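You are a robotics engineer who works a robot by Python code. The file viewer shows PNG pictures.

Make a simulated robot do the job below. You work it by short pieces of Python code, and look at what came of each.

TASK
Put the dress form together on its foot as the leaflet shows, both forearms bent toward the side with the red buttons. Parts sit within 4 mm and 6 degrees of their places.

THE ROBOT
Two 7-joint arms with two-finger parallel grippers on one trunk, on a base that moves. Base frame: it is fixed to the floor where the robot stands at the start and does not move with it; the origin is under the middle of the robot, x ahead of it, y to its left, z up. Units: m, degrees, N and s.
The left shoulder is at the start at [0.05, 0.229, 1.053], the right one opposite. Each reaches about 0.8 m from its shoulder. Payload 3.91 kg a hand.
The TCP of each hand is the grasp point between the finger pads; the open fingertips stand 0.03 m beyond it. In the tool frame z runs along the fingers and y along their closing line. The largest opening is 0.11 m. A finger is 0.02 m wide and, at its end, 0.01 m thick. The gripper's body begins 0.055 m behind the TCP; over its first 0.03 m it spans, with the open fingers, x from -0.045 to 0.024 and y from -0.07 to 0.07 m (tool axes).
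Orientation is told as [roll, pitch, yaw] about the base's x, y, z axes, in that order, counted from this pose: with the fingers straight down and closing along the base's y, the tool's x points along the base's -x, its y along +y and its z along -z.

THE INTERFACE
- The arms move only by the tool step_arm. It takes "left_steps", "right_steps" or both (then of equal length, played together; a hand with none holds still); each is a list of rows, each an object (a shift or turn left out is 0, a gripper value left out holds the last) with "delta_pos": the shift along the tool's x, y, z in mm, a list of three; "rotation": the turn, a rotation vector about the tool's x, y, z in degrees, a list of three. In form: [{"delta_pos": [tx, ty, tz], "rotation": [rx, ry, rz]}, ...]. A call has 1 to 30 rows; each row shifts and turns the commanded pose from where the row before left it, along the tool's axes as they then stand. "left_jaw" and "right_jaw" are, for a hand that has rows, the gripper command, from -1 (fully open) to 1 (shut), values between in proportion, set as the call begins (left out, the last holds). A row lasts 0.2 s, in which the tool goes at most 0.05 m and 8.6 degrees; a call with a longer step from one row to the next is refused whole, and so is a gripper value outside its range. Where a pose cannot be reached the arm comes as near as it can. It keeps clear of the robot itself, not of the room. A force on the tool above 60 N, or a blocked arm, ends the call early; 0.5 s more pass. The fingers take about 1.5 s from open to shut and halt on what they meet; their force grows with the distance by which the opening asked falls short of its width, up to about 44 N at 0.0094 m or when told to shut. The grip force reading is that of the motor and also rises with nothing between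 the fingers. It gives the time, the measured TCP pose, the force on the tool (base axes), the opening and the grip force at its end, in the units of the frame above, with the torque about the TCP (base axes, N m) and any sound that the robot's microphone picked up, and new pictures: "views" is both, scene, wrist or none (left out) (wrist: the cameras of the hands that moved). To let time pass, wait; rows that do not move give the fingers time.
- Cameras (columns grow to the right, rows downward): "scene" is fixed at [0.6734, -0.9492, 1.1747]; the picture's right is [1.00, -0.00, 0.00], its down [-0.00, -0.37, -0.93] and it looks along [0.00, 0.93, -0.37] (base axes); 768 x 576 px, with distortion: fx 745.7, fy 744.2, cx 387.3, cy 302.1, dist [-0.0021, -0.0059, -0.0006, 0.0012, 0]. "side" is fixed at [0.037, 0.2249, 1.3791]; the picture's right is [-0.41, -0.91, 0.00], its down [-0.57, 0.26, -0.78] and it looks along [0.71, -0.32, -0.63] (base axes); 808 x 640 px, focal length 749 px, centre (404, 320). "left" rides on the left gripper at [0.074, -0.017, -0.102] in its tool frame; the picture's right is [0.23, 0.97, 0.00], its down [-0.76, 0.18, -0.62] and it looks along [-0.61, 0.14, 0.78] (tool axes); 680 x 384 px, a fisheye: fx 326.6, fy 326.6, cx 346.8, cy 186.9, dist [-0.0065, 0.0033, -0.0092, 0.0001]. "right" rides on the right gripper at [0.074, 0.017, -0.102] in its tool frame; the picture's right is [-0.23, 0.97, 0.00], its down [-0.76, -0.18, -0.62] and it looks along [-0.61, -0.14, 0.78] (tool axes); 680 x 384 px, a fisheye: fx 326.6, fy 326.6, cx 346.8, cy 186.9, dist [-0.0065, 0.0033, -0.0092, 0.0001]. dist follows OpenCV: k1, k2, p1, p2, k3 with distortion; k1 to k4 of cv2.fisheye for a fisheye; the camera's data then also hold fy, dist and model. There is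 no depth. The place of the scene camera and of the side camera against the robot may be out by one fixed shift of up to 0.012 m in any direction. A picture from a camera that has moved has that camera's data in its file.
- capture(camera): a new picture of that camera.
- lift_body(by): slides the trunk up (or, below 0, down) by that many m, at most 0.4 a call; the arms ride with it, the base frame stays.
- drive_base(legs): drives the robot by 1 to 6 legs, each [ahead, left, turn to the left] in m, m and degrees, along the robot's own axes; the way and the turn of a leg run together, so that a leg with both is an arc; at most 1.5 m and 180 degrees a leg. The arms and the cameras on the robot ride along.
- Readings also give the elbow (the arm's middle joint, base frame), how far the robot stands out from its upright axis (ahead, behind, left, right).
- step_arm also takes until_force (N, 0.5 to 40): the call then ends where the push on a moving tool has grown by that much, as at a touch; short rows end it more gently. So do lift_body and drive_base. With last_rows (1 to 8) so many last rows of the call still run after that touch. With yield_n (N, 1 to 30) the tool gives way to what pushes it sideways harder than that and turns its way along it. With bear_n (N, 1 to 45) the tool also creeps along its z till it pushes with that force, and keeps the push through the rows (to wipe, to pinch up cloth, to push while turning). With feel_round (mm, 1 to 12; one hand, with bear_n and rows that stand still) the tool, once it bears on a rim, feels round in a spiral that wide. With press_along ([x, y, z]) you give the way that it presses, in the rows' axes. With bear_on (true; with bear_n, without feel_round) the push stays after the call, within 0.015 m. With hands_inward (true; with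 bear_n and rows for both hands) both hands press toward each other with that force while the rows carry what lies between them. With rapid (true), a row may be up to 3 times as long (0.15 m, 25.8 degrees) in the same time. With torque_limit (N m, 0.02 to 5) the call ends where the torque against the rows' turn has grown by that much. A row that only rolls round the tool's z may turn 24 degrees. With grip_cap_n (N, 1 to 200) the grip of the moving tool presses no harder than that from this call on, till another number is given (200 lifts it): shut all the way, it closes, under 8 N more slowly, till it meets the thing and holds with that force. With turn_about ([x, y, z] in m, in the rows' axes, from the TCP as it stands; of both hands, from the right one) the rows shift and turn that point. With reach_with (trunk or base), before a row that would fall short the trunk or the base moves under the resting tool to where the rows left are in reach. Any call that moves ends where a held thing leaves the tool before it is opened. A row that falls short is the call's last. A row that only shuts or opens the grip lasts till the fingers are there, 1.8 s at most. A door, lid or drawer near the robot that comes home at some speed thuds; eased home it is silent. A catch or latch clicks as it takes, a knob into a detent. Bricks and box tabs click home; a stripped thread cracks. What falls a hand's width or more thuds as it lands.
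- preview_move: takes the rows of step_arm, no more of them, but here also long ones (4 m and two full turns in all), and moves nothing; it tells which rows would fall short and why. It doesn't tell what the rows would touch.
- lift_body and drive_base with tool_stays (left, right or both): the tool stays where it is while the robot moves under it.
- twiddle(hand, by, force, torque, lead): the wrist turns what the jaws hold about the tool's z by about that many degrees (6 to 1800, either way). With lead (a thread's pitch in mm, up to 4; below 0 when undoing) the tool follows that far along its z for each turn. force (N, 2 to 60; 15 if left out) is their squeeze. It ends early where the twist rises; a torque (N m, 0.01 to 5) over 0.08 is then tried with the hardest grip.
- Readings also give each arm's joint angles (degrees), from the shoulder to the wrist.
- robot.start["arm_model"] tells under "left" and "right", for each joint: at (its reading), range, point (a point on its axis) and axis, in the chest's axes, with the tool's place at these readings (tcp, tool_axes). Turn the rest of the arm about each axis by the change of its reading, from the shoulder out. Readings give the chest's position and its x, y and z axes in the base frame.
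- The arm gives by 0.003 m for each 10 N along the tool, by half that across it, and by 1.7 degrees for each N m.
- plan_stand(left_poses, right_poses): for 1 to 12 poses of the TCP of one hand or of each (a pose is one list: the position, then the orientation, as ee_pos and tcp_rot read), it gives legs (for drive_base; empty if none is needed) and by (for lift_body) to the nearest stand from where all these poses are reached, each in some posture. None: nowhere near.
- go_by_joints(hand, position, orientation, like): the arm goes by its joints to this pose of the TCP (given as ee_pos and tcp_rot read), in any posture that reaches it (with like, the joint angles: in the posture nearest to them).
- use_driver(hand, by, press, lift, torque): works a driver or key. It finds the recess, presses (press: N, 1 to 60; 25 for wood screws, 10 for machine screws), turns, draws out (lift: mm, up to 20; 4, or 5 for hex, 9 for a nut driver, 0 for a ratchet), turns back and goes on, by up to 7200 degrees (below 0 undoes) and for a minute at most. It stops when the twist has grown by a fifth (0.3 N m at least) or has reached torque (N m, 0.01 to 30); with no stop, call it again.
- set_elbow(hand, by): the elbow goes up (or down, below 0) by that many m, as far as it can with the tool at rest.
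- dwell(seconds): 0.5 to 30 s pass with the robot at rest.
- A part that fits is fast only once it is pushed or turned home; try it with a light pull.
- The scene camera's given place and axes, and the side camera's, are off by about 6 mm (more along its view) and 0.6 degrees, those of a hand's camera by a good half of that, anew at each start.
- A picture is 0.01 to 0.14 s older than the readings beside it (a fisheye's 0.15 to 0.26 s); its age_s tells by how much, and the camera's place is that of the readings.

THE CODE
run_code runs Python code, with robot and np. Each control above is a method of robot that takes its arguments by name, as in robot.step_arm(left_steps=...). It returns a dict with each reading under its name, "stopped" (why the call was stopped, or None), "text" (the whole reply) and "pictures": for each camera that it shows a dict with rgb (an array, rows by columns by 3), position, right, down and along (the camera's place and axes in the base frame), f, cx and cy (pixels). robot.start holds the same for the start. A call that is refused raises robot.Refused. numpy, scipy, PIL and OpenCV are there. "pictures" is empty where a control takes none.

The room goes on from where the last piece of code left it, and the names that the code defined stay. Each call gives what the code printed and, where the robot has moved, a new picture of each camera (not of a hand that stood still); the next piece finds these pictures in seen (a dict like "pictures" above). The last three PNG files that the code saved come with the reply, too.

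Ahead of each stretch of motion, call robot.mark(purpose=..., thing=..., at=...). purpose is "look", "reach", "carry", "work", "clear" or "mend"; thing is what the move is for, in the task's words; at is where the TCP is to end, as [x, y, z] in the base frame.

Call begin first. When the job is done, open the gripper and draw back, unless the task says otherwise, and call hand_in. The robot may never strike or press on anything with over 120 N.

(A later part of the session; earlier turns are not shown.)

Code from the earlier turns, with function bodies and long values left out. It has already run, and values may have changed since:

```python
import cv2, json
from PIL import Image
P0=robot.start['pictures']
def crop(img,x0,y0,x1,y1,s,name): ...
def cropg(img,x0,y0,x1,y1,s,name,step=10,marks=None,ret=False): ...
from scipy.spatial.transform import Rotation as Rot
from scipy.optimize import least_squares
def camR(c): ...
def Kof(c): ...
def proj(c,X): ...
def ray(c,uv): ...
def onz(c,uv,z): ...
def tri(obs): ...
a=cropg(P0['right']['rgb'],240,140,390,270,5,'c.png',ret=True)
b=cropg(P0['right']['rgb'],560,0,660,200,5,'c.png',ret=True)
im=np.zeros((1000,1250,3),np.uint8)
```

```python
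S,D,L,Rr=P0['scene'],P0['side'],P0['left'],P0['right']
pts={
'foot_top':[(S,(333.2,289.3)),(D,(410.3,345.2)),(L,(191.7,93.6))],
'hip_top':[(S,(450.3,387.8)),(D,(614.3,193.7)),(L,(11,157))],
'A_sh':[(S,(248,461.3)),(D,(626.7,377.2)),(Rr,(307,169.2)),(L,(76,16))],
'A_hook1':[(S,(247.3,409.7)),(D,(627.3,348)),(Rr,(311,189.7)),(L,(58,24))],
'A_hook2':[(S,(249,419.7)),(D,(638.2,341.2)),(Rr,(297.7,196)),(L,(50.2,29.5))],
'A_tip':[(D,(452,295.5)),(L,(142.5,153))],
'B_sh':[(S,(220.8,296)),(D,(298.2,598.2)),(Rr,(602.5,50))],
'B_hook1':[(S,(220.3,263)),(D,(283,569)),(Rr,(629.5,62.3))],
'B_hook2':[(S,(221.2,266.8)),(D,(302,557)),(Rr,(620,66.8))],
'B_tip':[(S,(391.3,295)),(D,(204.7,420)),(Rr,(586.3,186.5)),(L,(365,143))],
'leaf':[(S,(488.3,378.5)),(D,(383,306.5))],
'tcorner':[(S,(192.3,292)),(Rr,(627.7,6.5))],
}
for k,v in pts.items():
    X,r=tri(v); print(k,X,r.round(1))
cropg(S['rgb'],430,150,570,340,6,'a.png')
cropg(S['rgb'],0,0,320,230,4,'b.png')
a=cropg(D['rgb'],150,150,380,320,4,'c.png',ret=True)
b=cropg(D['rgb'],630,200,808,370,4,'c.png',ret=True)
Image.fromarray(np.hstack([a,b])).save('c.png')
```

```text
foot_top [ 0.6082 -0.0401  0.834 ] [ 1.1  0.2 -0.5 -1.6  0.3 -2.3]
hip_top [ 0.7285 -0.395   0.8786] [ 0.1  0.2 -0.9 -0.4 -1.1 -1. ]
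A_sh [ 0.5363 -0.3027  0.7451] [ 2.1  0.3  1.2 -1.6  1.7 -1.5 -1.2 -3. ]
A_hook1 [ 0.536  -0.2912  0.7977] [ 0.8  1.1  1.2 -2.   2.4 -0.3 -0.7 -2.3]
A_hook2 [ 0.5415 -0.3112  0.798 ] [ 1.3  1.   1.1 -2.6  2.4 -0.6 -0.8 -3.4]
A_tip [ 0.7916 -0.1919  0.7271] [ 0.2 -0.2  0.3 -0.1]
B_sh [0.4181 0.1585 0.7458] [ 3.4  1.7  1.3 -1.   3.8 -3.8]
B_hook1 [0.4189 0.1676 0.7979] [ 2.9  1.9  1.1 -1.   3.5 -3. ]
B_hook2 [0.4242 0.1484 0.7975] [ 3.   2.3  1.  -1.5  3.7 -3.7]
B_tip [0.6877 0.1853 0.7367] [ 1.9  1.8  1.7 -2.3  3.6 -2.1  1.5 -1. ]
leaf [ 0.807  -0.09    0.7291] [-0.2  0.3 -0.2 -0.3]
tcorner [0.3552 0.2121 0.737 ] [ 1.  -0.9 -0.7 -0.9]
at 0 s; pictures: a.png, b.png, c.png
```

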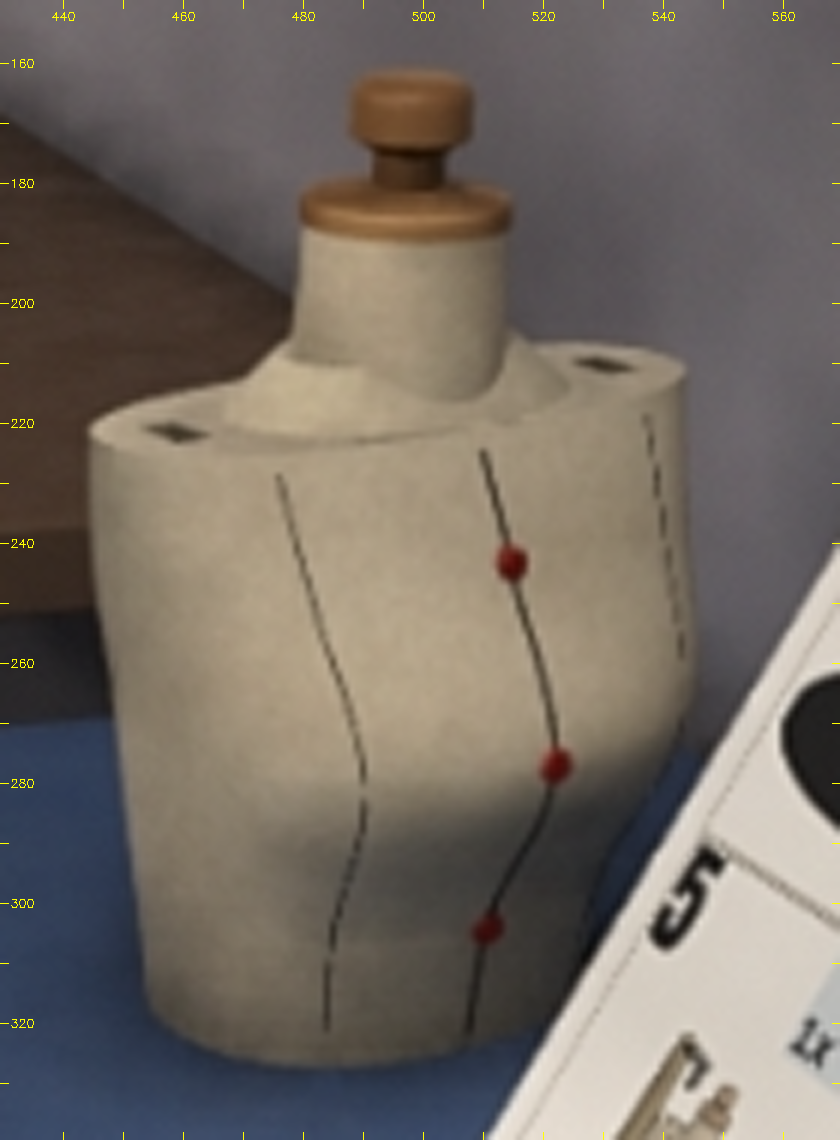

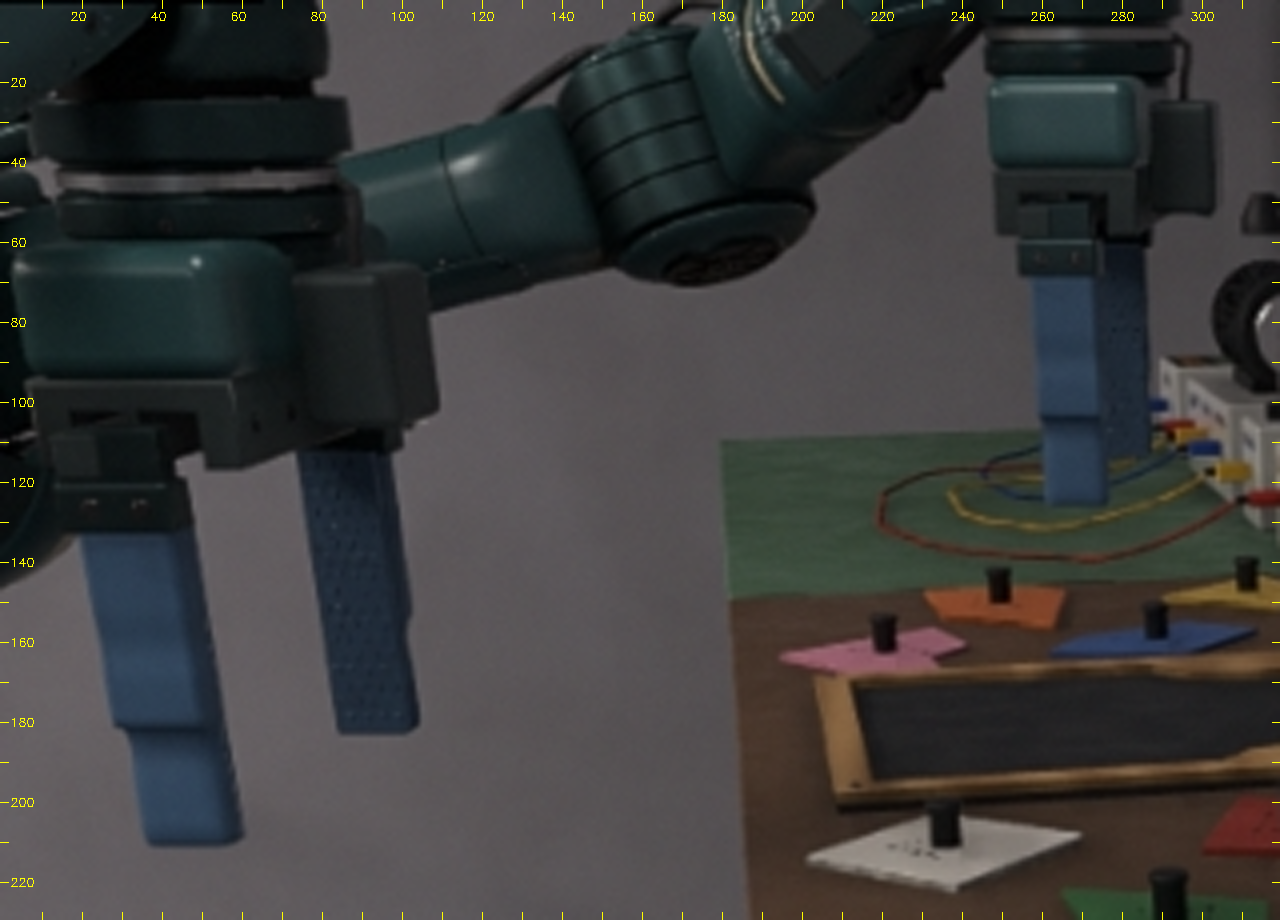

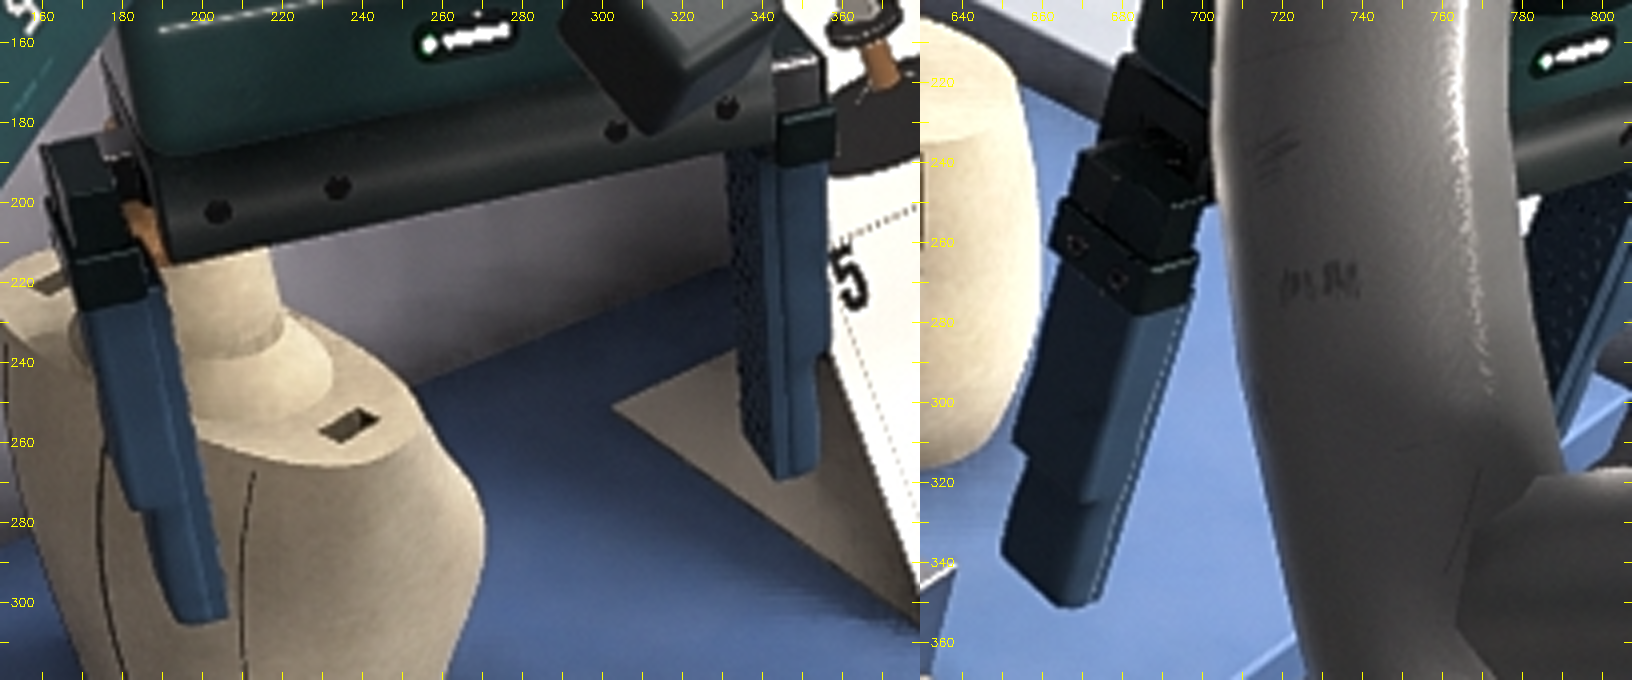

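```python
R0=np.diag([-1.,1,-1])
def rpy2R(r): return Rot.from_euler('xyz',r,degrees=True).as_matrix()@R0
def R2rpy(R): return Rot.from_matrix(R@R0).as_euler('xyz',degrees=True)
def pose(st,h): return np.array(st[h+'_ee_pos'],float),rpy2R(st[h+'_tcp_rot'])
def tips(st,h):
    p,R=pose(st,h); w=st[h+'_width']/2
    return np.array([p+R@np.array([x,s*(w+t),0.03]) for s in(-1,1) for t in (0,0.01) for x in(-0.01,0.01)])
st0=robot.start
T=np.vstack([tips(st0,'left'),tips(st0,'right')])
for n,c in P0.items():
    print(n); print(np.c_[T,proj(c,T)].round(3))
cropg(S['rgb'],0,60,320,230,5,'a.png',marks=proj(S,T))
a=cropg(D['rgb'],150,200,380,370,4,'c.png',ret=True,marks=proj(D,T))
b=cropg(D['rgb'],630,200,808,370,4,'c.png',ret=True,marks=proj(D,T))
Image.fromarray(np.hstack([a,b])).save('b.png')
a=cropg(L['rgb'],170,80,530,220,4,'c.png',ret=True,marks=proj(L,T[:8]))
b=cropg(Rr['rgb'],170,80,530,220,4,'c.png',ret=True,marks=proj(Rr,T[8:]))
Image.fromarray(np.vstack([a,b])).save('c.png')
```

```text
scene
[[  0.535   0.064   1.024 280.916 129.694]
 [  0.515   0.063   1.024 265.96  129.716]
 [  0.535   0.054   1.024 279.957 130.834]
 [  0.515   0.053   1.024 264.861 130.856]
 [  0.535   0.174   1.024 290.39  118.423]
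 [  0.515   0.173   1.024 276.825 118.443]
 [  0.535   0.184   1.024 291.164 117.502]
 [  0.515   0.183   1.024 277.714 117.521]
 [  0.373  -0.26    0.993  68.26  214.294]
 [  0.353  -0.26    0.993  47.243 214.285]
 [  0.373  -0.27    0.993  64.063 217.031]
 [  0.353  -0.27    0.993  42.769 217.022]
 [  0.373  -0.149   0.993 108.146 188.283]
 [  0.353  -0.149   0.993  89.775 188.276]
 [  0.373  -0.139   0.993 111.274 186.245]
 [  0.353  -0.139   0.993  93.109 186.237]]
right
[[  0.535   0.064   1.024 665.08  270.976]
 [  0.515   0.063   1.024 673.623 257.864]
 [  0.535   0.054   1.024 659.116 274.069]
 [  0.515   0.053   1.024 667.731 260.949]
 [  0.535   0.174   1.024 714.88  240.867]
 [  0.515   0.173   1.024 721.881 228.418]
 [  0.535   0.184   1.024 718.226 238.494]
 [  0.515   0.183   1.024 725.058 226.14 ]
 [  0.373  -0.26    0.993 251.315 177.279]
 [  0.353  -0.26    0.993 235.827 145.2  ]
 [  0.373  -0.27    0.993 234.636 180.888]
 [  0.353  -0.27    0.993 218.565 149.745]
 [  0.373  -0.149   0.993 468.654 135.236]
 [  0.353  -0.149   0.993 467.108  97.464]
 [  0.373  -0.139   0.993 487.736 131.989]
 [  0.353  -0.139   0.993 487.443  94.427]]
left
[[   0.535    0.064    1.024  230.585  133.204]
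 [   0.515    0.063    1.024  232.502   94.851]
 [   0.535    0.054    1.024  211.154  129.977]
 [   0.515    0.053    1.024  211.783   91.82 ]
 [   0.535    0.174    1.024  448.768  175.133]
 [   0.515    0.173    1.024  464.436  142.802]
 [   0.535    0.184    1.024  465.312  178.739]
 [   0.515    0.183    1.024  481.517  147.367]
 [   0.373   -0.26     0.993  -18.63   -60.63 ]
 [   0.353   -0.26     0.993  -11.374  -75.662]
 [   0.373   -0.27     0.993  -21.427  -57.339]
 [   0.353   -0.27     0.993  -14.331  -72.097]
 [   0.373   -0.149    0.993   27.785 -104.41 ]
 [   0.353   -0.149    0.993   37.221 -122.905]
 [   0.373   -0.139    0.993   33.982 -109.075]
 [   0.353   -0.139    0.993   43.651 -127.915]]
side
[[  0.535   0.064   1.024 334.931 257.558]
 [  0.515   0.063   1.024 343.42  270.129]
 [  0.535   0.054   1.024 346.088 254.786]
 [  0.515   0.053   1.024 354.789 267.227]
 [  0.535   0.174   1.024 204.238 290.038]
 [  0.515   0.173   1.024 210.051 304.169]
 [  0.535   0.184   1.024 191.581 293.184]
 [  0.515   0.183   1.024 197.115 307.47 ]
 [  0.373  -0.26    0.993 761.097 297.635]
 [  0.353  -0.26    0.993 779.151 310.934]
 [  0.373  -0.27    0.993 769.993 294.707]
 [  0.353  -0.27    0.993 788.156 307.871]
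 [  0.373  -0.149   0.993 656.805 331.964]
 [  0.353  -0.149   0.993 673.422 346.891]
 [  0.373  -0.139   0.993 646.733 335.28 ]
 [  0.353  -0.139   0.993 663.196 350.369]]
at 0 s; pictures: a.png, b.png, c.png
```

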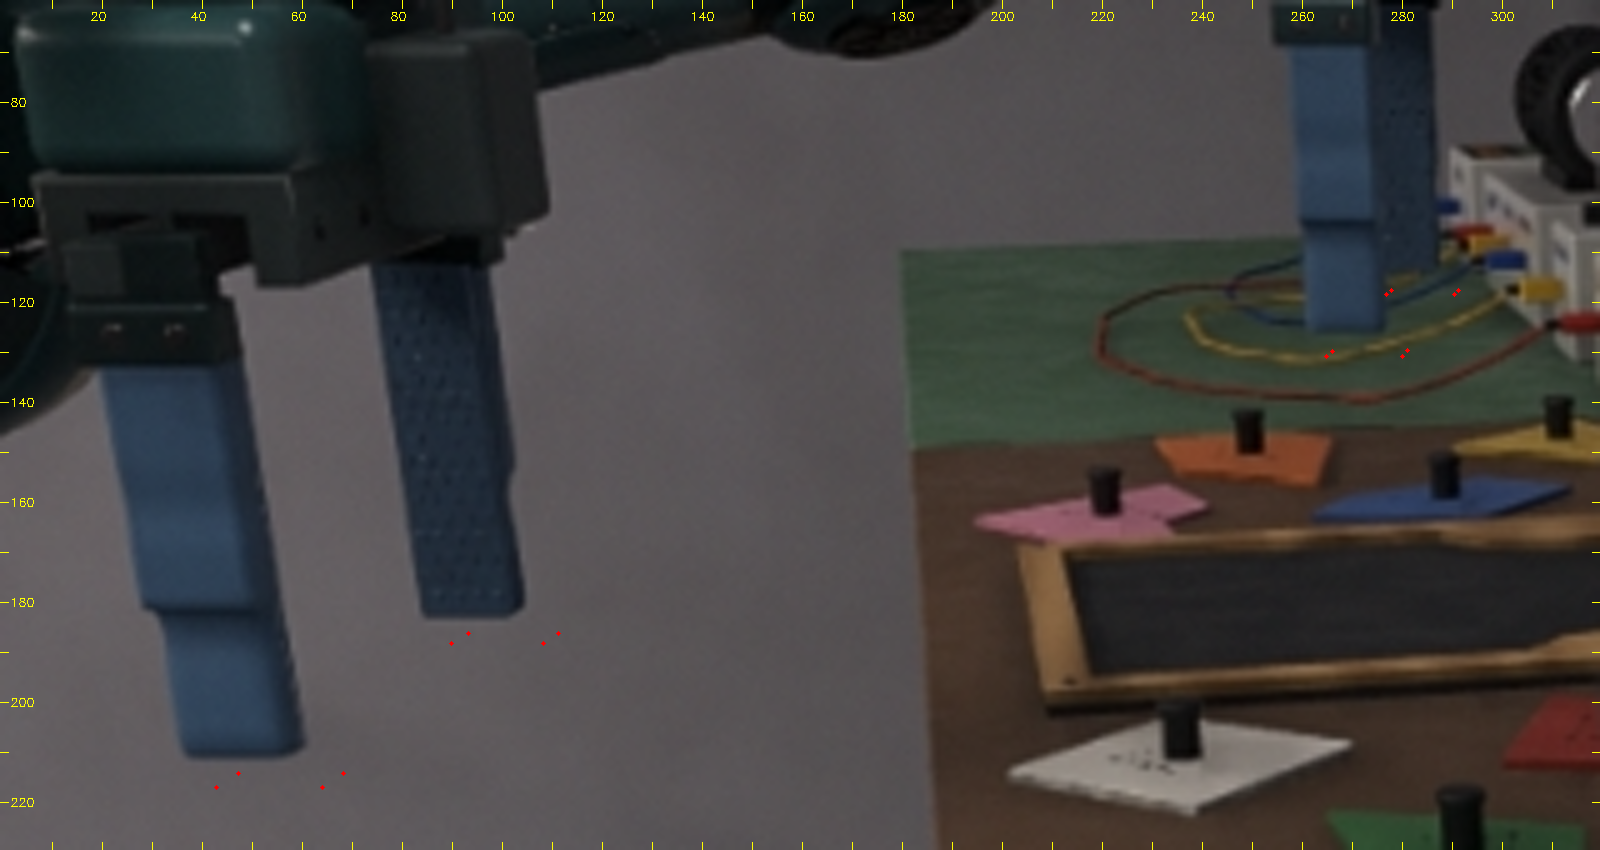

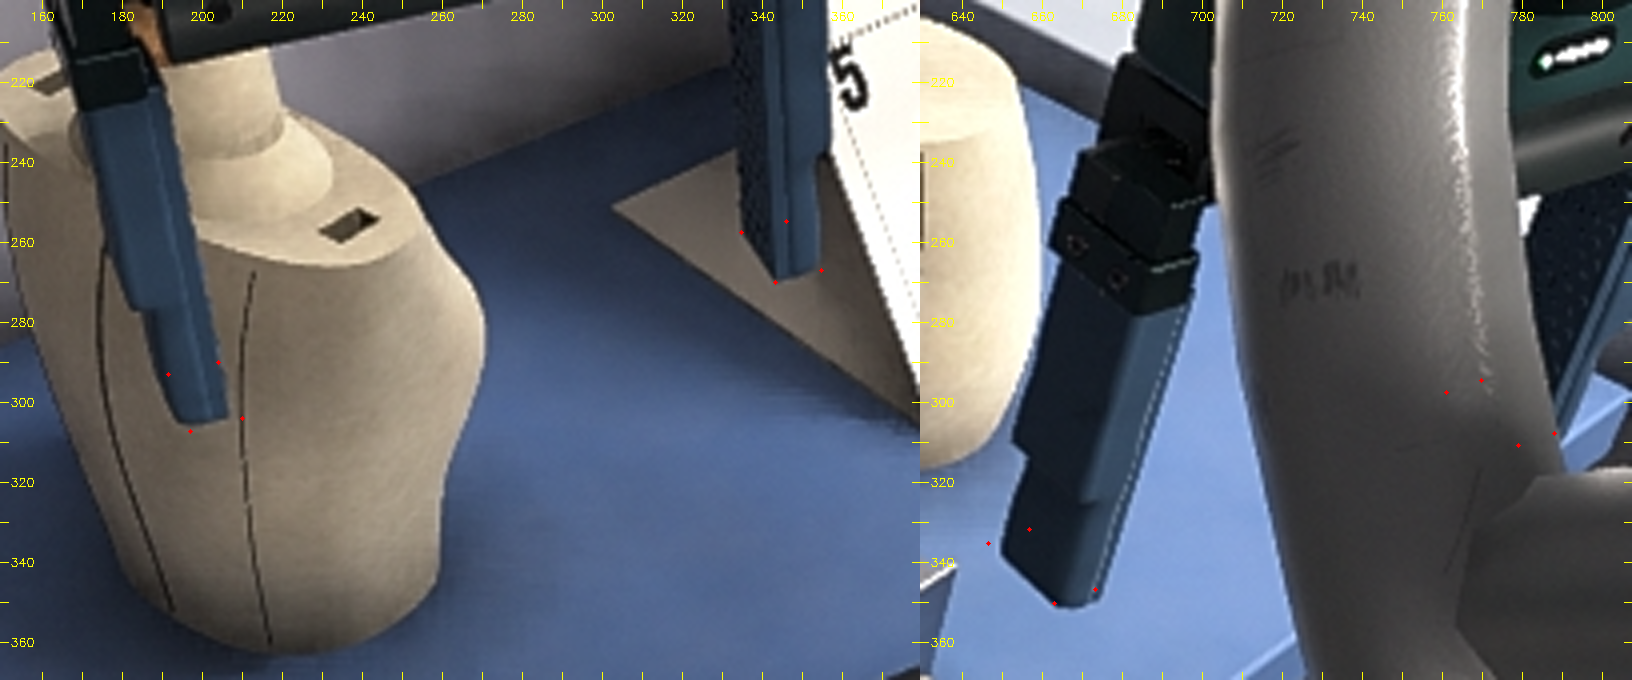

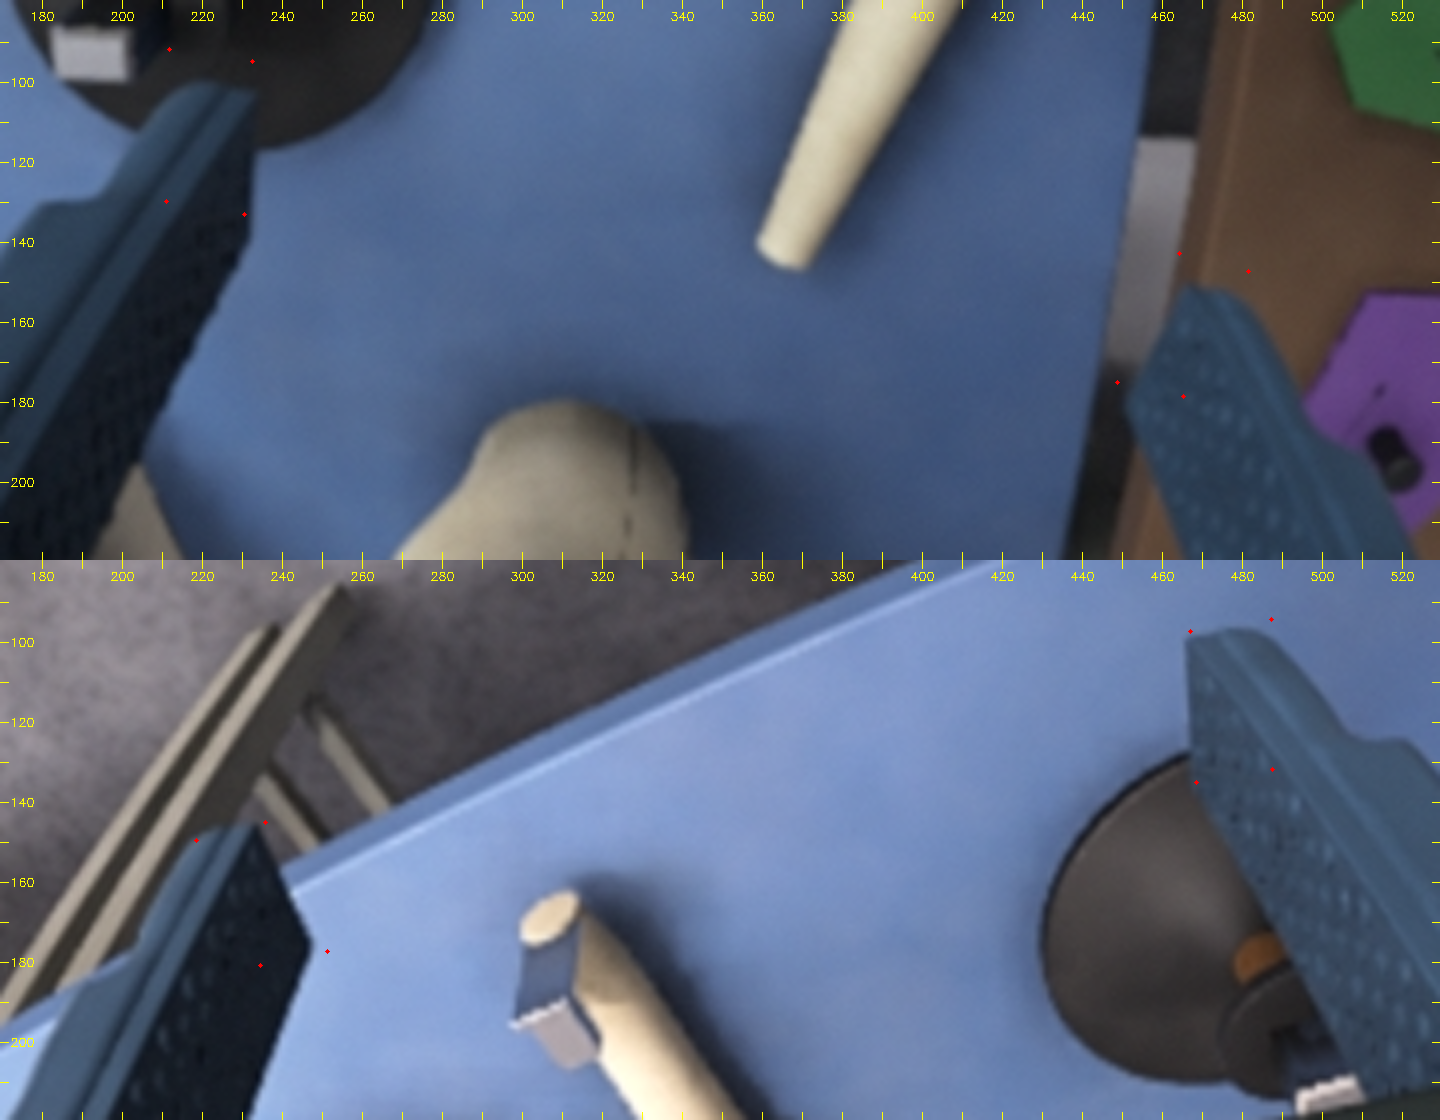

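```python
def cap(n,k=1):
    ims=[]
    for i in range(k):
        r=robot.capture(camera=n); c=r['pictures'][n]; ims.append(c['rgb'].astype(float))
    c=dict(c); c['rgb']=np.clip(np.mean(ims,0)+0.5,0,255).astype(np.uint8); c['name']=n
    return c,r
c,r=cap('left'); print(r['text']); print(c['position'],c['right'],c['down'])
for n in P0: P0[n]['name']=n
cropg(L['rgb'],480,0,680,230,5,'a.png')
cropg(S['rgb'],180,140,480,290,5,'b.png')
cropg(L['rgb'],30,165,240,340,6,'c.png')
```

```text
taken
[0.4533 0.1009 1.1541] [-0.2266  0.9741 -0.0002] [0.7617 0.1773 0.6232]
at 0 s; pictures: a.png, b.png, c.png
```

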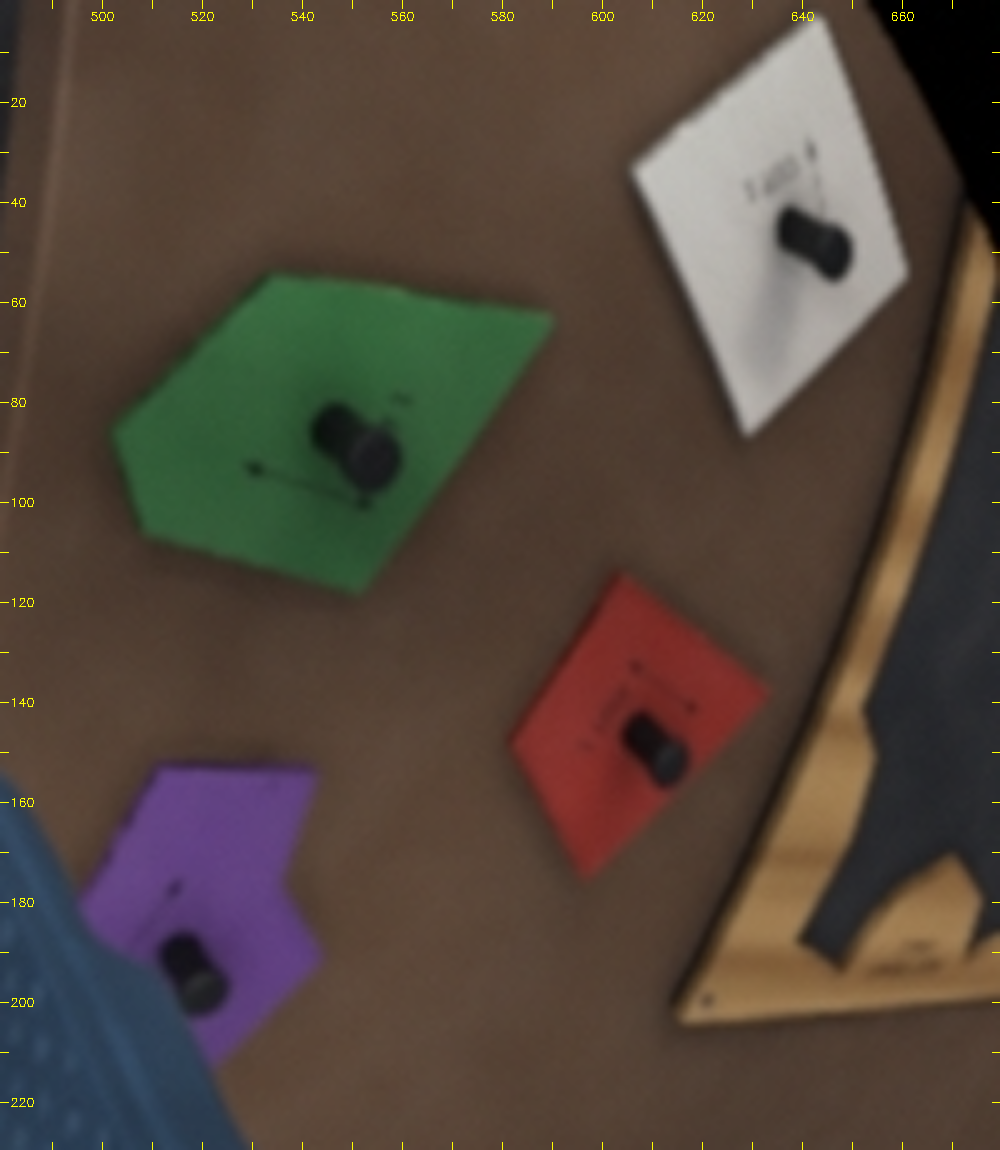

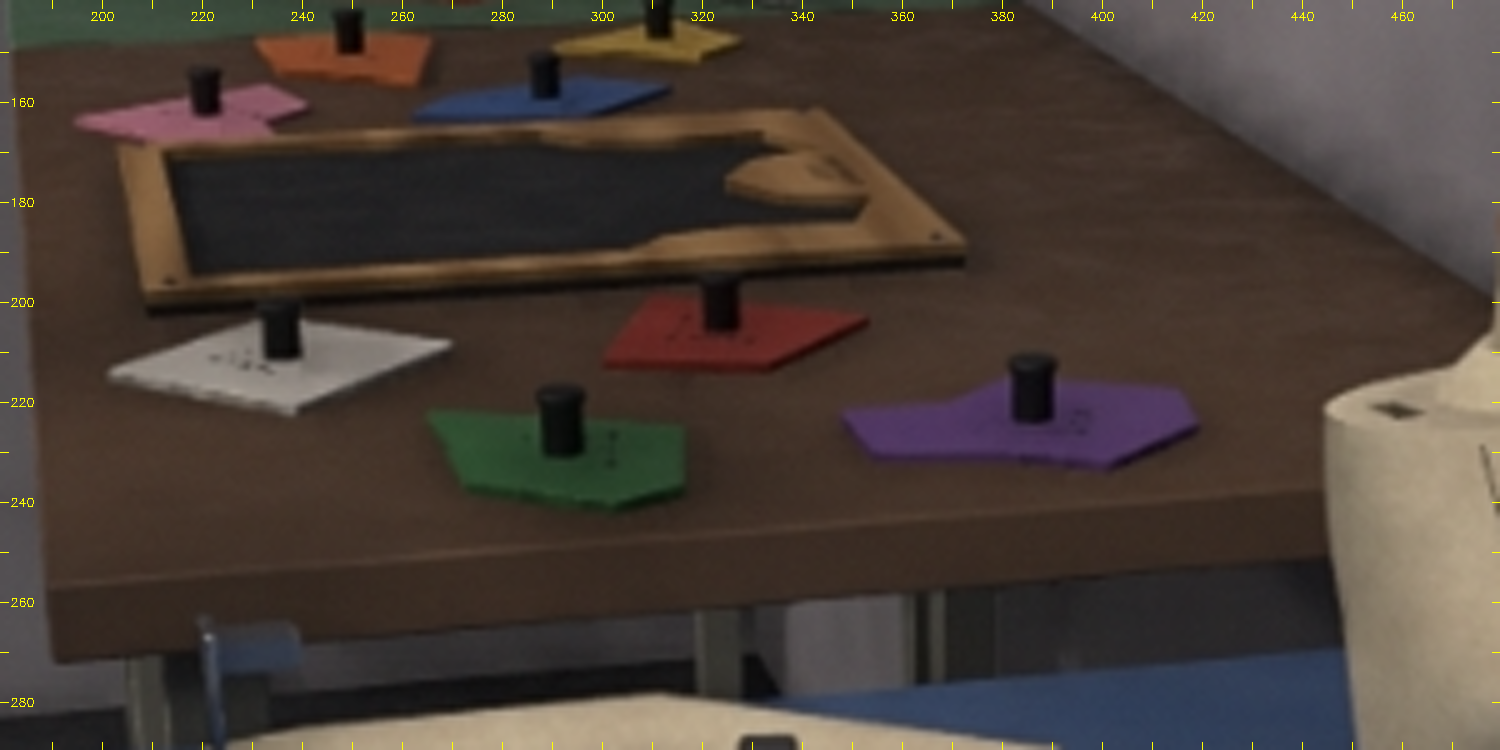

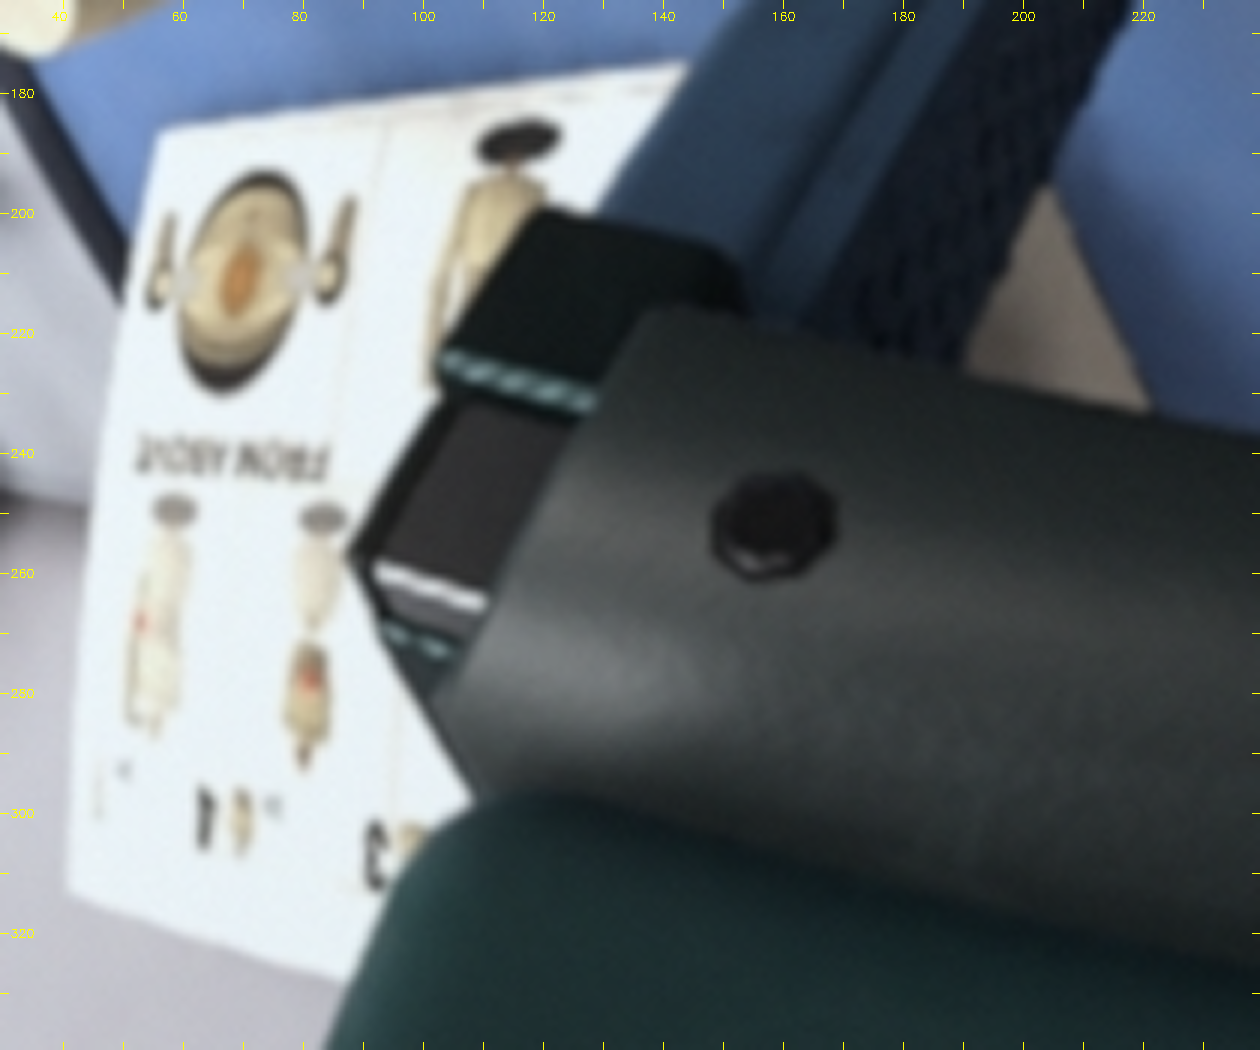

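```python
NAMES=['scene','side','left','right']
CORR={n:np.zeros(6) for n in NAMES}
def fix(c,corr=None):
    if c.get('fixed'): return c
    k=(corr or CORR)[c['name']]; R=camR(c)
    d=dict(c); d['position']=np.array(c['position'])+R.T@k[:3]
    R2=Rot.from_rotvec(k[3:]).as_matrix()@R
    d['right'],d['down'],d['along']=R2; d['fixed']=True
    return d
def tp(st,h,v):
    p,R=pose(st,h); return p+R@np.array(v)
KN=[] # cam, X, uv, sigma
for h,c,uvs in (('left',L,[(233.5,102),(232,139.5),(466,150.5),(450.5,181)]),('right',Rr,[(233,145.5),(248,176.5),(465.7,99),(467,136)])):
    for v,uv in zip([(.0097,-.055,.03),(-.0097,-.055,.03),(.0097,.055,.03),(-.0097,.055,.03)],uvs):
        KN.append((c,tp(st0,h,v),uv,2.0))
def kn_off(c,X,off,s): KN.append((c,X,proj(c,X)[0]+np.array(off),s))
kn_off(S,tp(st0,'right',(0,-.06,.03)),(-6.8,-5.7),0.9)
kn_off(S,tp(st0,'right',(0,.06,.03)),(-6.2,-5.3),0.9)
kn_off(S,tp(st0,'left',(0,-.06,.03)),(-4.2,-4.8),0.8)
kn_off(S,tp(st0,'left',(0,.06,.03)),(-3.5,-4.7),0.8)
kn_off(D,tp(st0,'left',(.01,-.055,.03)),(0,-0.3),1.2)
kn_off(D,tp(st0,'left',(.01,.055,.03)),(-3.6,-0.3),1.2)
kn_off(D,tp(st0,'right',(.01,.055,.03)),(1.3,2.6),1.3)
pts.update({
'green':[(S,(291.7,217.5)),(L,(554,91.3))],
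'red':[(S,(323.7,194.8)),(L,(613.3,152.3))],
'purple':[(S,(386,211.3)),(L,(520,197.5))],
'white':[(S,(235.3,200.5)),(L,(646,49.7))],
'w1':[(S,(201.3,214.2)),(L,(643.7,2.5))],
'w2':[(S,(269.8,208)),(L,(629.2,87.2))],
'screw':[(S,(366.7,186.8)),(L,(621,199.6))],
'lf_above':[(S,(692.2,486.6)),(D,(525.7,185.9)),(L,(69.7,211.3))],
'lf_foot':[(S,(574.7,440.3)),(D,(470.5,244.1)),(L,(116,188))],
'lf_foot3':[(S,(687,367.3)),(D,(477.7,149.1)),(L,(83.2,251))],
'lf_foot2':[(S,(625.3,324.3)),(D,(430,167.4))],
'lf_foot5':[(S,(517,388.3)),(D,(410.5,278.5))],
'lf_tl':[(S,(610.3,171)),(D,(306.3,97))],
'lf_tr':[(D,(518,28.3)),(L,(40.7,313.3))],
'slot_near':[(S,(458.8,221.6)),(D,(236.6,255.8))],
'hseam_top':[(D,(598.8,232.6)),(L,(30.3,134.7))],
})
PT={k:v for k,v in pts.items() if k not in('hip_top','tcorner')}
SIG={'A_sh':1,'B_sh':1,'A_tip':1.2,'B_tip':1.5}
def bundle(verbose=True):
    global CORR
    keys=list(PT)
    X0=np.array([tri([(fix(c),uv) for c,uv in PT[k]])[0] for k in keys])
    def f(p):
        corr={n:p[6*i:6*i+6] for i,n in enumerate(NAMES)}; X=p[24:].reshape(-1,3); r=[]; cache={}
        def fc(c):
            if id(c) not in cache: cache[id(c)]=fix(c,corr)
            return cache[id(c)]
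        for c,Xk,uv,s in KN: r.append((proj(fc(c),Xk)[0]-uv)/s)
        for k,x in zip(keys,X):
            for c,uv in PT[k]: r.append((proj(fc(c),x)[0]-uv)/SIG.get(k,0.5))
        for n in NAMES:
            s=1 if n in('scene','side') else 0.55
            r.append(corr[n]/(s*np.array([.005,.005,.008,.008,.008,.008])))
        return np.concatenate(r)
    p0=np.r_[np.concatenate([CORR[n] for n in NAMES]),X0.ravel()]
    res=least_squares(f,p0,loss='soft_l1',f_scale=1.5,x_scale=0.01)
    CORR={n:res.x[6*i:6*i+6] for i,n in enumerate(NAMES)}
    X=dict(zip(keys,res.x[24:].reshape(-1,3)))
    cov=np.linalg.inv(res.jac.T@res.jac); sd=np.sqrt(np.diag(cov))
    if verbose:
        for i,n in enumerate(NAMES): print(n,(CORR[n][:3]*1000).round(1),np.degrees(CORR[n][3:]).round(2),(sd[6*i:6*i+3]*1000).round(1))
        for c,Xk,uv,s in KN: print('kn',c['name'],(proj(fix(c),Xk)[0]-uv).round(1))
        for j,k in enumerate(keys): print(k,X[k],(sd[24+3*j:27+3*j]*1000).round(1),np.concatenate([proj(fix(c),X[k])[0]-uv for c,uv in PT[k]]).round(1))
    return X
XB=bundle()
```

```text
scene [1.4 2.3 4.6] [ 0.21 -0.17 -0.06] [2.7 2.1 2.8]
side [-0.5 -1.1  7. ] [ 0.04 -0.12  0.35] [1.9 1.9 1.6]
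left [-0.8 -3.6 -0.9] [ 0.3   0.01 -0.04] [0.7 0.7 0.9]
right [ 0.4 -0.1  0.4] [-0.09 -0.37  0.42] [0.8 0.7 1. ]
kn left [0.7 0.2]
kn left [ 0.5 -0.6]
kn left [-0.8 -1.2]
kn left [-0.6 -0.9]
kn right [ 0.4 -0.2]
kn right [0.2 0.2]
kn right [-0.7  0.3]
kn right [-0.8  0.1]
kn scene [0.2 0.2]
kn scene [ 0.5 -0.1]
kn scene [ 0.1 -0.6]
kn scene [-0.4 -0.5]
kn side [-1.3  0.2]
kn side [ 0.3 -0.2]
kn side [0.7 0.2]
foot_top [ 0.6113 -0.0434  0.8292] [0.9 0.8 1. ] [-0.1  0.1 -0.1 -0.1 -0.1 -0.1]
A_sh [ 0.5395 -0.3039  0.742 ] [1.4 1.4 1.5] [ 1.  -0.4 -0.1  0.5 -0.5 -0.6 -0.7 -0.4]
A_hook1 [ 0.5391 -0.2922  0.7945] [1.1 1.  1.1] [-0.4  0.1  0.   0.2  0.1  0.4  0.1  0.5]
A_hook2 [ 0.5446 -0.3122  0.7949] [1.1 1.1 1.1] [ 0.1  0.1  0.  -0.4  0.2 -0.   0.  -0.7]
A_tip [ 0.7871 -0.1904  0.7313] [9.6 6.4 9.5] [ 0.1 -0.1  0.2 -0. ]
B_sh [0.4204 0.1554 0.7433] [1.3 1.2 1.6] [ 0.7 -0.1  0.2  0.   0.3 -0.5]
B_hook1 [0.4209 0.1647 0.7954] [0.9 0.9 1.1] [ 0.  -0.2  0.1  0.2 -0.1  0.3]
B_hook2 [0.4263 0.1457 0.7951] [0.9 0.9 1.1] [ 0.1  0.1 -0.  -0.2  0.1 -0.5]
B_tip [0.6896 0.1838 0.7325] [2.1 1.7 2.4] [ 0.   0.4 -0.2 -1.2 -0.3 -0.4  0.6 -0.8]
leaf [ 0.8106 -0.0936  0.725 ] [1.6 1.3 1.6] [-0.1  0.1 -0.  -0.1]
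green [0.5086 0.3834 0.8088] [1.2 2.2 1.8] [-0.3  0.1 -0.   0.2]
red [0.5542 0.5649 0.8075] [1.5 4.  2.3] [-0.2  0.1 -0.   0.2]
purple [0.6815 0.4287 0.8077] [1.6 2.5 1.9] [-0.4  0.4  0.   0.5]
white [0.3808 0.5201 0.8072] [1.6 3.7 2.4] [ 0.1 -0.   0.  -0.1]
w1 [0.3133 0.5045 0.7832] [1.8 3.3 2.4] [-0.2 -0.  -0.1  0.2]
w2 [0.4467 0.5453 0.7855] [1.7 4.  2.5] [ 0.8 -0.2  0.1 -0.6]
screw [0.6407 0.7012 0.7932] [1.9 5.3 2.6] [ 0.  -0.  -0.  -0.1]
lf_above [ 0.9451 -0.4023  0.7795] [2.2 1.6 2. ] [-0.1  0.1 -0.  -0.   0.   0.2]
lf_foot [ 0.8782 -0.2679  0.7423] [1.9 1.4 1.8] [-0.  -0.  -0.   0.3 -0.2  0.3]
lf_foot3 [ 0.9617 -0.3176  0.8534] [2.1 1.5 1.8] [-0.  -0.   0.2 -0.   0.3  0.1]
lf_foot2 [ 0.9324 -0.2217  0.8562] [1.9 1.4 1.7] [ 0.  -0.   0.   0.1]
lf_foot5 [ 0.8373 -0.1481  0.74  ] [1.7 1.3 1.6] [-0.1  0.1 -0.1 -0.1]
lf_tl [ 0.9518 -0.0482  0.9842] [1.8 1.3 1.6] [ 0.1 -0.3  0.1  0.3]
lf_tr [ 1.0789 -0.4435  0.9849] [8.8 6.2 3.7] [-0.1 -0.2 -0.  -0.3]
slot_near [0.786  0.1009 0.8793] [1.4 1.1 1.3] [-0.  0. -0. -0.]
hseam_top [ 0.7049 -0.3608  0.8407] [2.8 2.9 2.6] [-0.   0.1 -0.1  0.1]
at 0 s; pictures: none, as the robot has not moved
```

```python
def rz(a): return Rot.from_euler('z',a,degrees=True).as_matrix()
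Sf,Df,Lf,Rf=[fix(c) for c in (S,D,L,Rr)]
def boxpt(p,sx,sy,lv):
    # p: x,y,z0,yaw,lx,ly,h,ch ; lv 0 bottom,1 chamfer low,2 top
    ch=p[7] if lv==2 else 0
    z=[0,p[6]-p[7],p[6]][lv]
    return p[:3]+rz(p[3])@np.array([sx*(p[4]/2-ch),sy*(p[5]/2-ch),z])
def fitbox(p0,obs):
    f=lambda p:np.concatenate([proj(c,boxpt(p,*k))[0]-uv for c,k,uv in obs]+[[(p[7]-0.002)/0.002]])
    r=least_squares(f,np.array(p0,float),x_scale=[.001,.001,.001,1,.001,.001,.001,.001]); print(r.x,r.fun.round(1)); return r.x
foot=fitbox([.611,-.043,.8,15,.016,.024,.032,.002],[
(Df,(-1,1,1),(403.7,354.5)),(Df,(-1,-1,1),(423.6,346.6)),(Df,(1,1,1),(396.5,347)),(Df,(-1,1,0),(403.5,375)),(Df,(-1,-1,0),(423.3,367.5)),(Df,(1,-1,2),(415.5,338.3)),
(Sf,(-1,-1,1),(328,294.8)),(Sf,(1,-1,1),(339.8,294.4)),(Sf,(-1,-1,0),(328.6,318.2)),(Sf,(1,-1,0),(340.6,317.6)),
(Lf,(-1,-1,1),(182.3,86)),(Lf,(-1,1,0),(212.3,77.8)),(Lf,(-1,-1,0),(193,77)),(Lf,(1,-1,2),(183.2,99)),(Lf,(1,1,2),(201.3,100))])
hip=fitbox([.73,-.398,.846,125,.022,.036,.03,.002],[
(Sf,(1,1,0),(425.7,422)),(Sf,(-1,1,0),(441.5,431.8)),(Sf,(-1,-1,0),(473.2,418.7)),
(Sf,(1,1,1),(426.2,392.3)),(Sf,(-1,1,1),(441.8,401.3)),(Sf,(-1,-1,1),(474.2,389)),(Sf,(1,-1,2),(459,378)),
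(Df,(1,-1,0),(595.2,214.3)),(Df,(1,1,0),(620.5,221)),(Df,(1,-1,1),(598.8,193.8)),(Df,(1,1,1),(624,200.5)),(Df,(-1,1,1),(628.8,195.3)),(Df,(-1,-1,2),(604,188.8)),
(Lf,(1,1,0),(17.7,137.5)),(Lf,(1,-1,0),(28,153)),(Lf,(1,-1,1),(17,165))])
def drawbox(c,p):
    return proj(c,[boxpt(p,a,b,l) for a in(-1,1) for b in(-1,1) for l in (0,1,2)])
z=XB['slot_near'][2]
print('slots',onz(Sf,(458.8,221.6),z),onz(Sf,(530.3,210.2),z),onz(Df,(162.5,219.5),z))
for uv in [(229,256.8),(234.5,260.3),(244.3,254.5),(238.8,251.3)]: print(onz(Df,uv,z))
a,b=onz(Sf,(458.8,221.6),z),onz(Sf,(530.3,210.2),z); m=(a+b)/2; print(m,np.linalg.norm(a-b),np.degrees(np.arctan2(*(b-a)[1::-1])))
def onaxis(c,uv,xy):
    o,d=ray(c,uv); t=((np.array(xy[:2])-o[:2])@d[:2])/(d[:2]@d[:2]); return o+t*d
for uv in [(487.7,168),(508.3,168),(498,162.8),(498,172.5),(491.5,177),(503.7,177),(479.5,184.5),(515,184.5),(479,198),(513.8,198),(497,182),(497,187)]:
    print(uv,onaxis(Sf,uv,m))
```

```text
[ 0.6121 -0.0436  0.7949  5.3771  0.0159  0.0258  0.033   0.0012] [-0.3 -0.3 -0.   0.1 -0.1 -1.  -0.3  0.4 -0.3  0.3  0.5  0.4 -0.1  0.2  0.5  0.1 -0.  -0.3  0.3 -0.2 -0.4  0.6 -0.5 -0.4 -0.2 -0.2  0.4 -0.4  0.2 -0.6 -0.4]
[  0.7318  -0.3982   0.8448 125.6061   0.0194   0.0356   0.0309   0.0015] [ 0.7 -0.1 -0.4 -0.   0.2 -0.   0.8 -1.3  0.3 -1.   0.8 -1.   0.5  0.8  0.2 -0.2  0.4  0.2  0.3  1.3  1.1  1.5  0.7  0.4  0.6 -0.1 -0.1 -0.4  0.2 -0.2  1.3
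 -1.9 -0.3]
slots [0.786  0.1009 0.8793] [0.9016 0.1648 0.8793] [0.9023 0.1655 0.8793]
[0.7875 0.1096 0.8793]
[0.7779 0.1055 0.8793]
[0.785  0.092  0.8793]
[0.7942 0.0962 0.8793]
[0.8438 0.1329 0.8793] 0.13198774124315465 28.924390421516012
(487.7, 168) [0.8289 0.135  0.9504]
(508.3, 168) [0.8581 0.1304 0.9513]
(498, 162.8) [0.8431 0.133  0.9584]
(498, 172.5) [0.8439 0.1329 0.9442]
(491.5, 177) [0.835  0.1342 0.9373]
(503.7, 177) [0.8524 0.1315 0.9379]
(479.5, 184.5) [0.8182 0.1363 0.9258]
(515, 184.5) [0.869  0.1283 0.9275]
(479, 198) [0.8184 0.1362 0.9055]
(513.8, 198) [0.8685 0.1284 0.9073]
(497, 182) [0.8432 0.133  0.9302]
(497, 187) [0.8436 0.1329 0.9228]
at 0 s; pictures: none, as the robot has not moved
```

```python
from scipy.ndimage import map_coordinates, gaussian_filter
A0={n:cap(n,8)[0] for n in NAMES}
def onplane(c,uv,p,n):
    o,d=ray(c,uv); return o+d*((np.array(p)-o)@n)/(d@n)
def seam(c,rows,xf,w=3):
    g=c['rgb'].astype(float).mean(2); out=[]
    for y in rows:
        x=int(round(xf(y))); s=g[y,x-w:x+w+1]; bg=np.linspace(s[0],s[-1],len(s)); dd=np.clip(bg-s,0,None)**2
        if dd.max()>100: out.append((x-w+(dd*np.arange(len(s))).sum()/dd.sum(),y))
    return out
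s1=seam(A0['scene'],range(450,575,8),lambda y:np.interp(y,[448,500,535,550,575],[486.5,492.5,495.7,495.5,492]),4)
s2=seam(A0['side'],range(234,309,5),lambda y:np.interp(y,[232,260,290,308],[599,591.5,584,581.3]),4)
for yaw in (124.6,125.6,126.6):
    n=rz(yaw)@[1,0,0]; t=rz(yaw)@[0,1,0]
    print(yaw)
    for c,s in ((Sf,s1),(Df,s2)):
        X=np.array([onplane(c,uv,hip[:3],t) for uv in s]); print([(round(x[2]*1000),round((x-hip[:3])@n*1000,1)) for x in X])
a=cropg(A0['scene']['rgb'],315,278,355,323,16,'',ret=True,step=5,marks=drawbox(Sf,foot))
b=cropg(A0['side']['rgb'],390,333,430,378,16,'',ret=True,step=5,marks=drawbox(Df,foot))
Image.fromarray(np.hstack([a,b])).save('a.png')
a=cropg(A0['scene']['rgb'],420,372,480,437,12,'',ret=True,step=5,marks=drawbox(Sf,hip))
b=cropg(A0['side']['rgb'],585,175,640,240,12,'',ret=True,step=5,marks=drawbox(Df,hip))
Image.fromarray(np.hstack([a,b])).save('b.png')
# rectify leaflet
Xl=np.array([XB[k] for k in ('lf_above','lf_foot','lf_foot3','lf_foot2','lf_foot5','lf_tl')]); cl=Xl.mean(0); nl=np.linalg.svd(Xl-cl)[2][2]
u=np.cross([0,0,1],nl); u/=np.linalg.norm(u); u*=-np.sign(u[1]); v=np.cross(nl,u); v*=-np.sign(v[2])
def rect(c,o,u,v,W,H,res):
    g=np.mgrid[0:H,0:W]; X=o+g[1].reshape(-1,1)*res*u+g[0].reshape(-1,1)*res*v
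    p=proj(c,X).astype(np.float32).reshape(H,W,2)
    return cv2.remap(c['rgb'],p[...,0],p[...,1],cv2.INTER_CUBIC)
Image.fromarray(rect(fix(A0['scene']),XB['lf_tl'],u,v,1400,1020,0.0003)).save('c.png')
```

```text
124.6
[(840, np.float64(-46.4)), (833, np.float64(-48.2)), (827, np.float64(-49.9)), (820, np.float64(-51.7)), (814, np.float64(-53.4)), (807, np.float64(-54.9)), (800, np.float64(-56.3)), (793, np.float64(-57.7)), (786, np.float64(-59.2)), (779, np.float64(-60.5)), (772, np.float64(-61.9)), (764, np.float64(-62.7)), (756, np.float64(-63.2)), (748, np.float64(-62.9)), (739, np.float64(-62.5)), (730, np.float64(-61.7))]
[(836, np.float64(42.6)), (829, np.float64(44.1)), (822, np.float64(45.1)), (815, np.float64(46.8)), (808, np.float64(48.6)), (801, np.float64(50.3)), (793, np.float64(50.5)), (786, np.float64(52.6)), (778, np.float64(54.0)), (771, np.float64(55.9)), (762, np.float64(56.0)), (754, np.float64(56.1)), (745, np.float64(56.3)), (736, np.float64(56.1)), (727, np.float64(55.8))]
125.6
[(839, np.float64(-45.6)), (833, np.float64(-47.3)), (826, np.float64(-49.0)), (819, np.float64(-50.8)), (813, np.float64(-52.5)), (806, np.float64(-54.0)), (799, np.float64(-55.3)), (792, np.float64(-56.7)), (785, np.float64(-58.2)), (778, np.float64(-59.5)), (770, np.float64(-60.9)), (763, np.float64(-61.7)), (755, np.float64(-62.2)), (746, np.float64(-61.8)), (738, np.float64(-61.5)), (729, np.float64(-60.7))]
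[(839, np.float64(45.9)), (832, np.float64(47.4)), (824, np.float64(48.5)), (817, np.float64(50.3)), (810, np.float64(52.2)), (803, np.float64(54.1)), (795, np.float64(54.3)), (788, np.float64(56.5)), (781, np.float64(58.0)), (774, np.float64(60.1)), (765, np.float64(60.2)), (757, np.float64(60.3)), (748, np.float64(60.4)), (739, np.float64(60.3)), (730, np.float64(60.0))]
126.6
[(839, np.float64(-44.8)), (832, np.float64(-46.5)), (825, np.float64(-48.2)), (819, np.float64(-50.0)), (812, np.float64(-51.6)), (805, np.float64(-53.1)), (798, np.float64(-54.4)), (791, np.float64(-55.8)), (784, np.float64(-57.3)), (776, np.float64(-58.5)), (769, np.float64(-59.9)), (762, np.float64(-60.6)), (754, np.float64(-61.1)), (745, np.float64(-60.8)), (737, np.float64(-60.5)), (728, np.float64(-59.7))]
[(841, np.float64(49.6)), (834, np.float64(51.3)), (827, np.float64(52.5)), (820, np.float64(54.4)), (813, np.float64(56.4)), (806, np.float64(58.5)), (798, np.float64(58.7)), (791, np.float64(61.0)), (784, np.float64(62.7)), (777, np.float64(64.9)), (769, np.float64(65.0)), (760, np.float64(65.1)), (752, np.float64(65.3)), (743, np.float64(65.2)), (734, np.float64(64.8))]
at 0 s; pictures: a.png, b.png, c.png
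```

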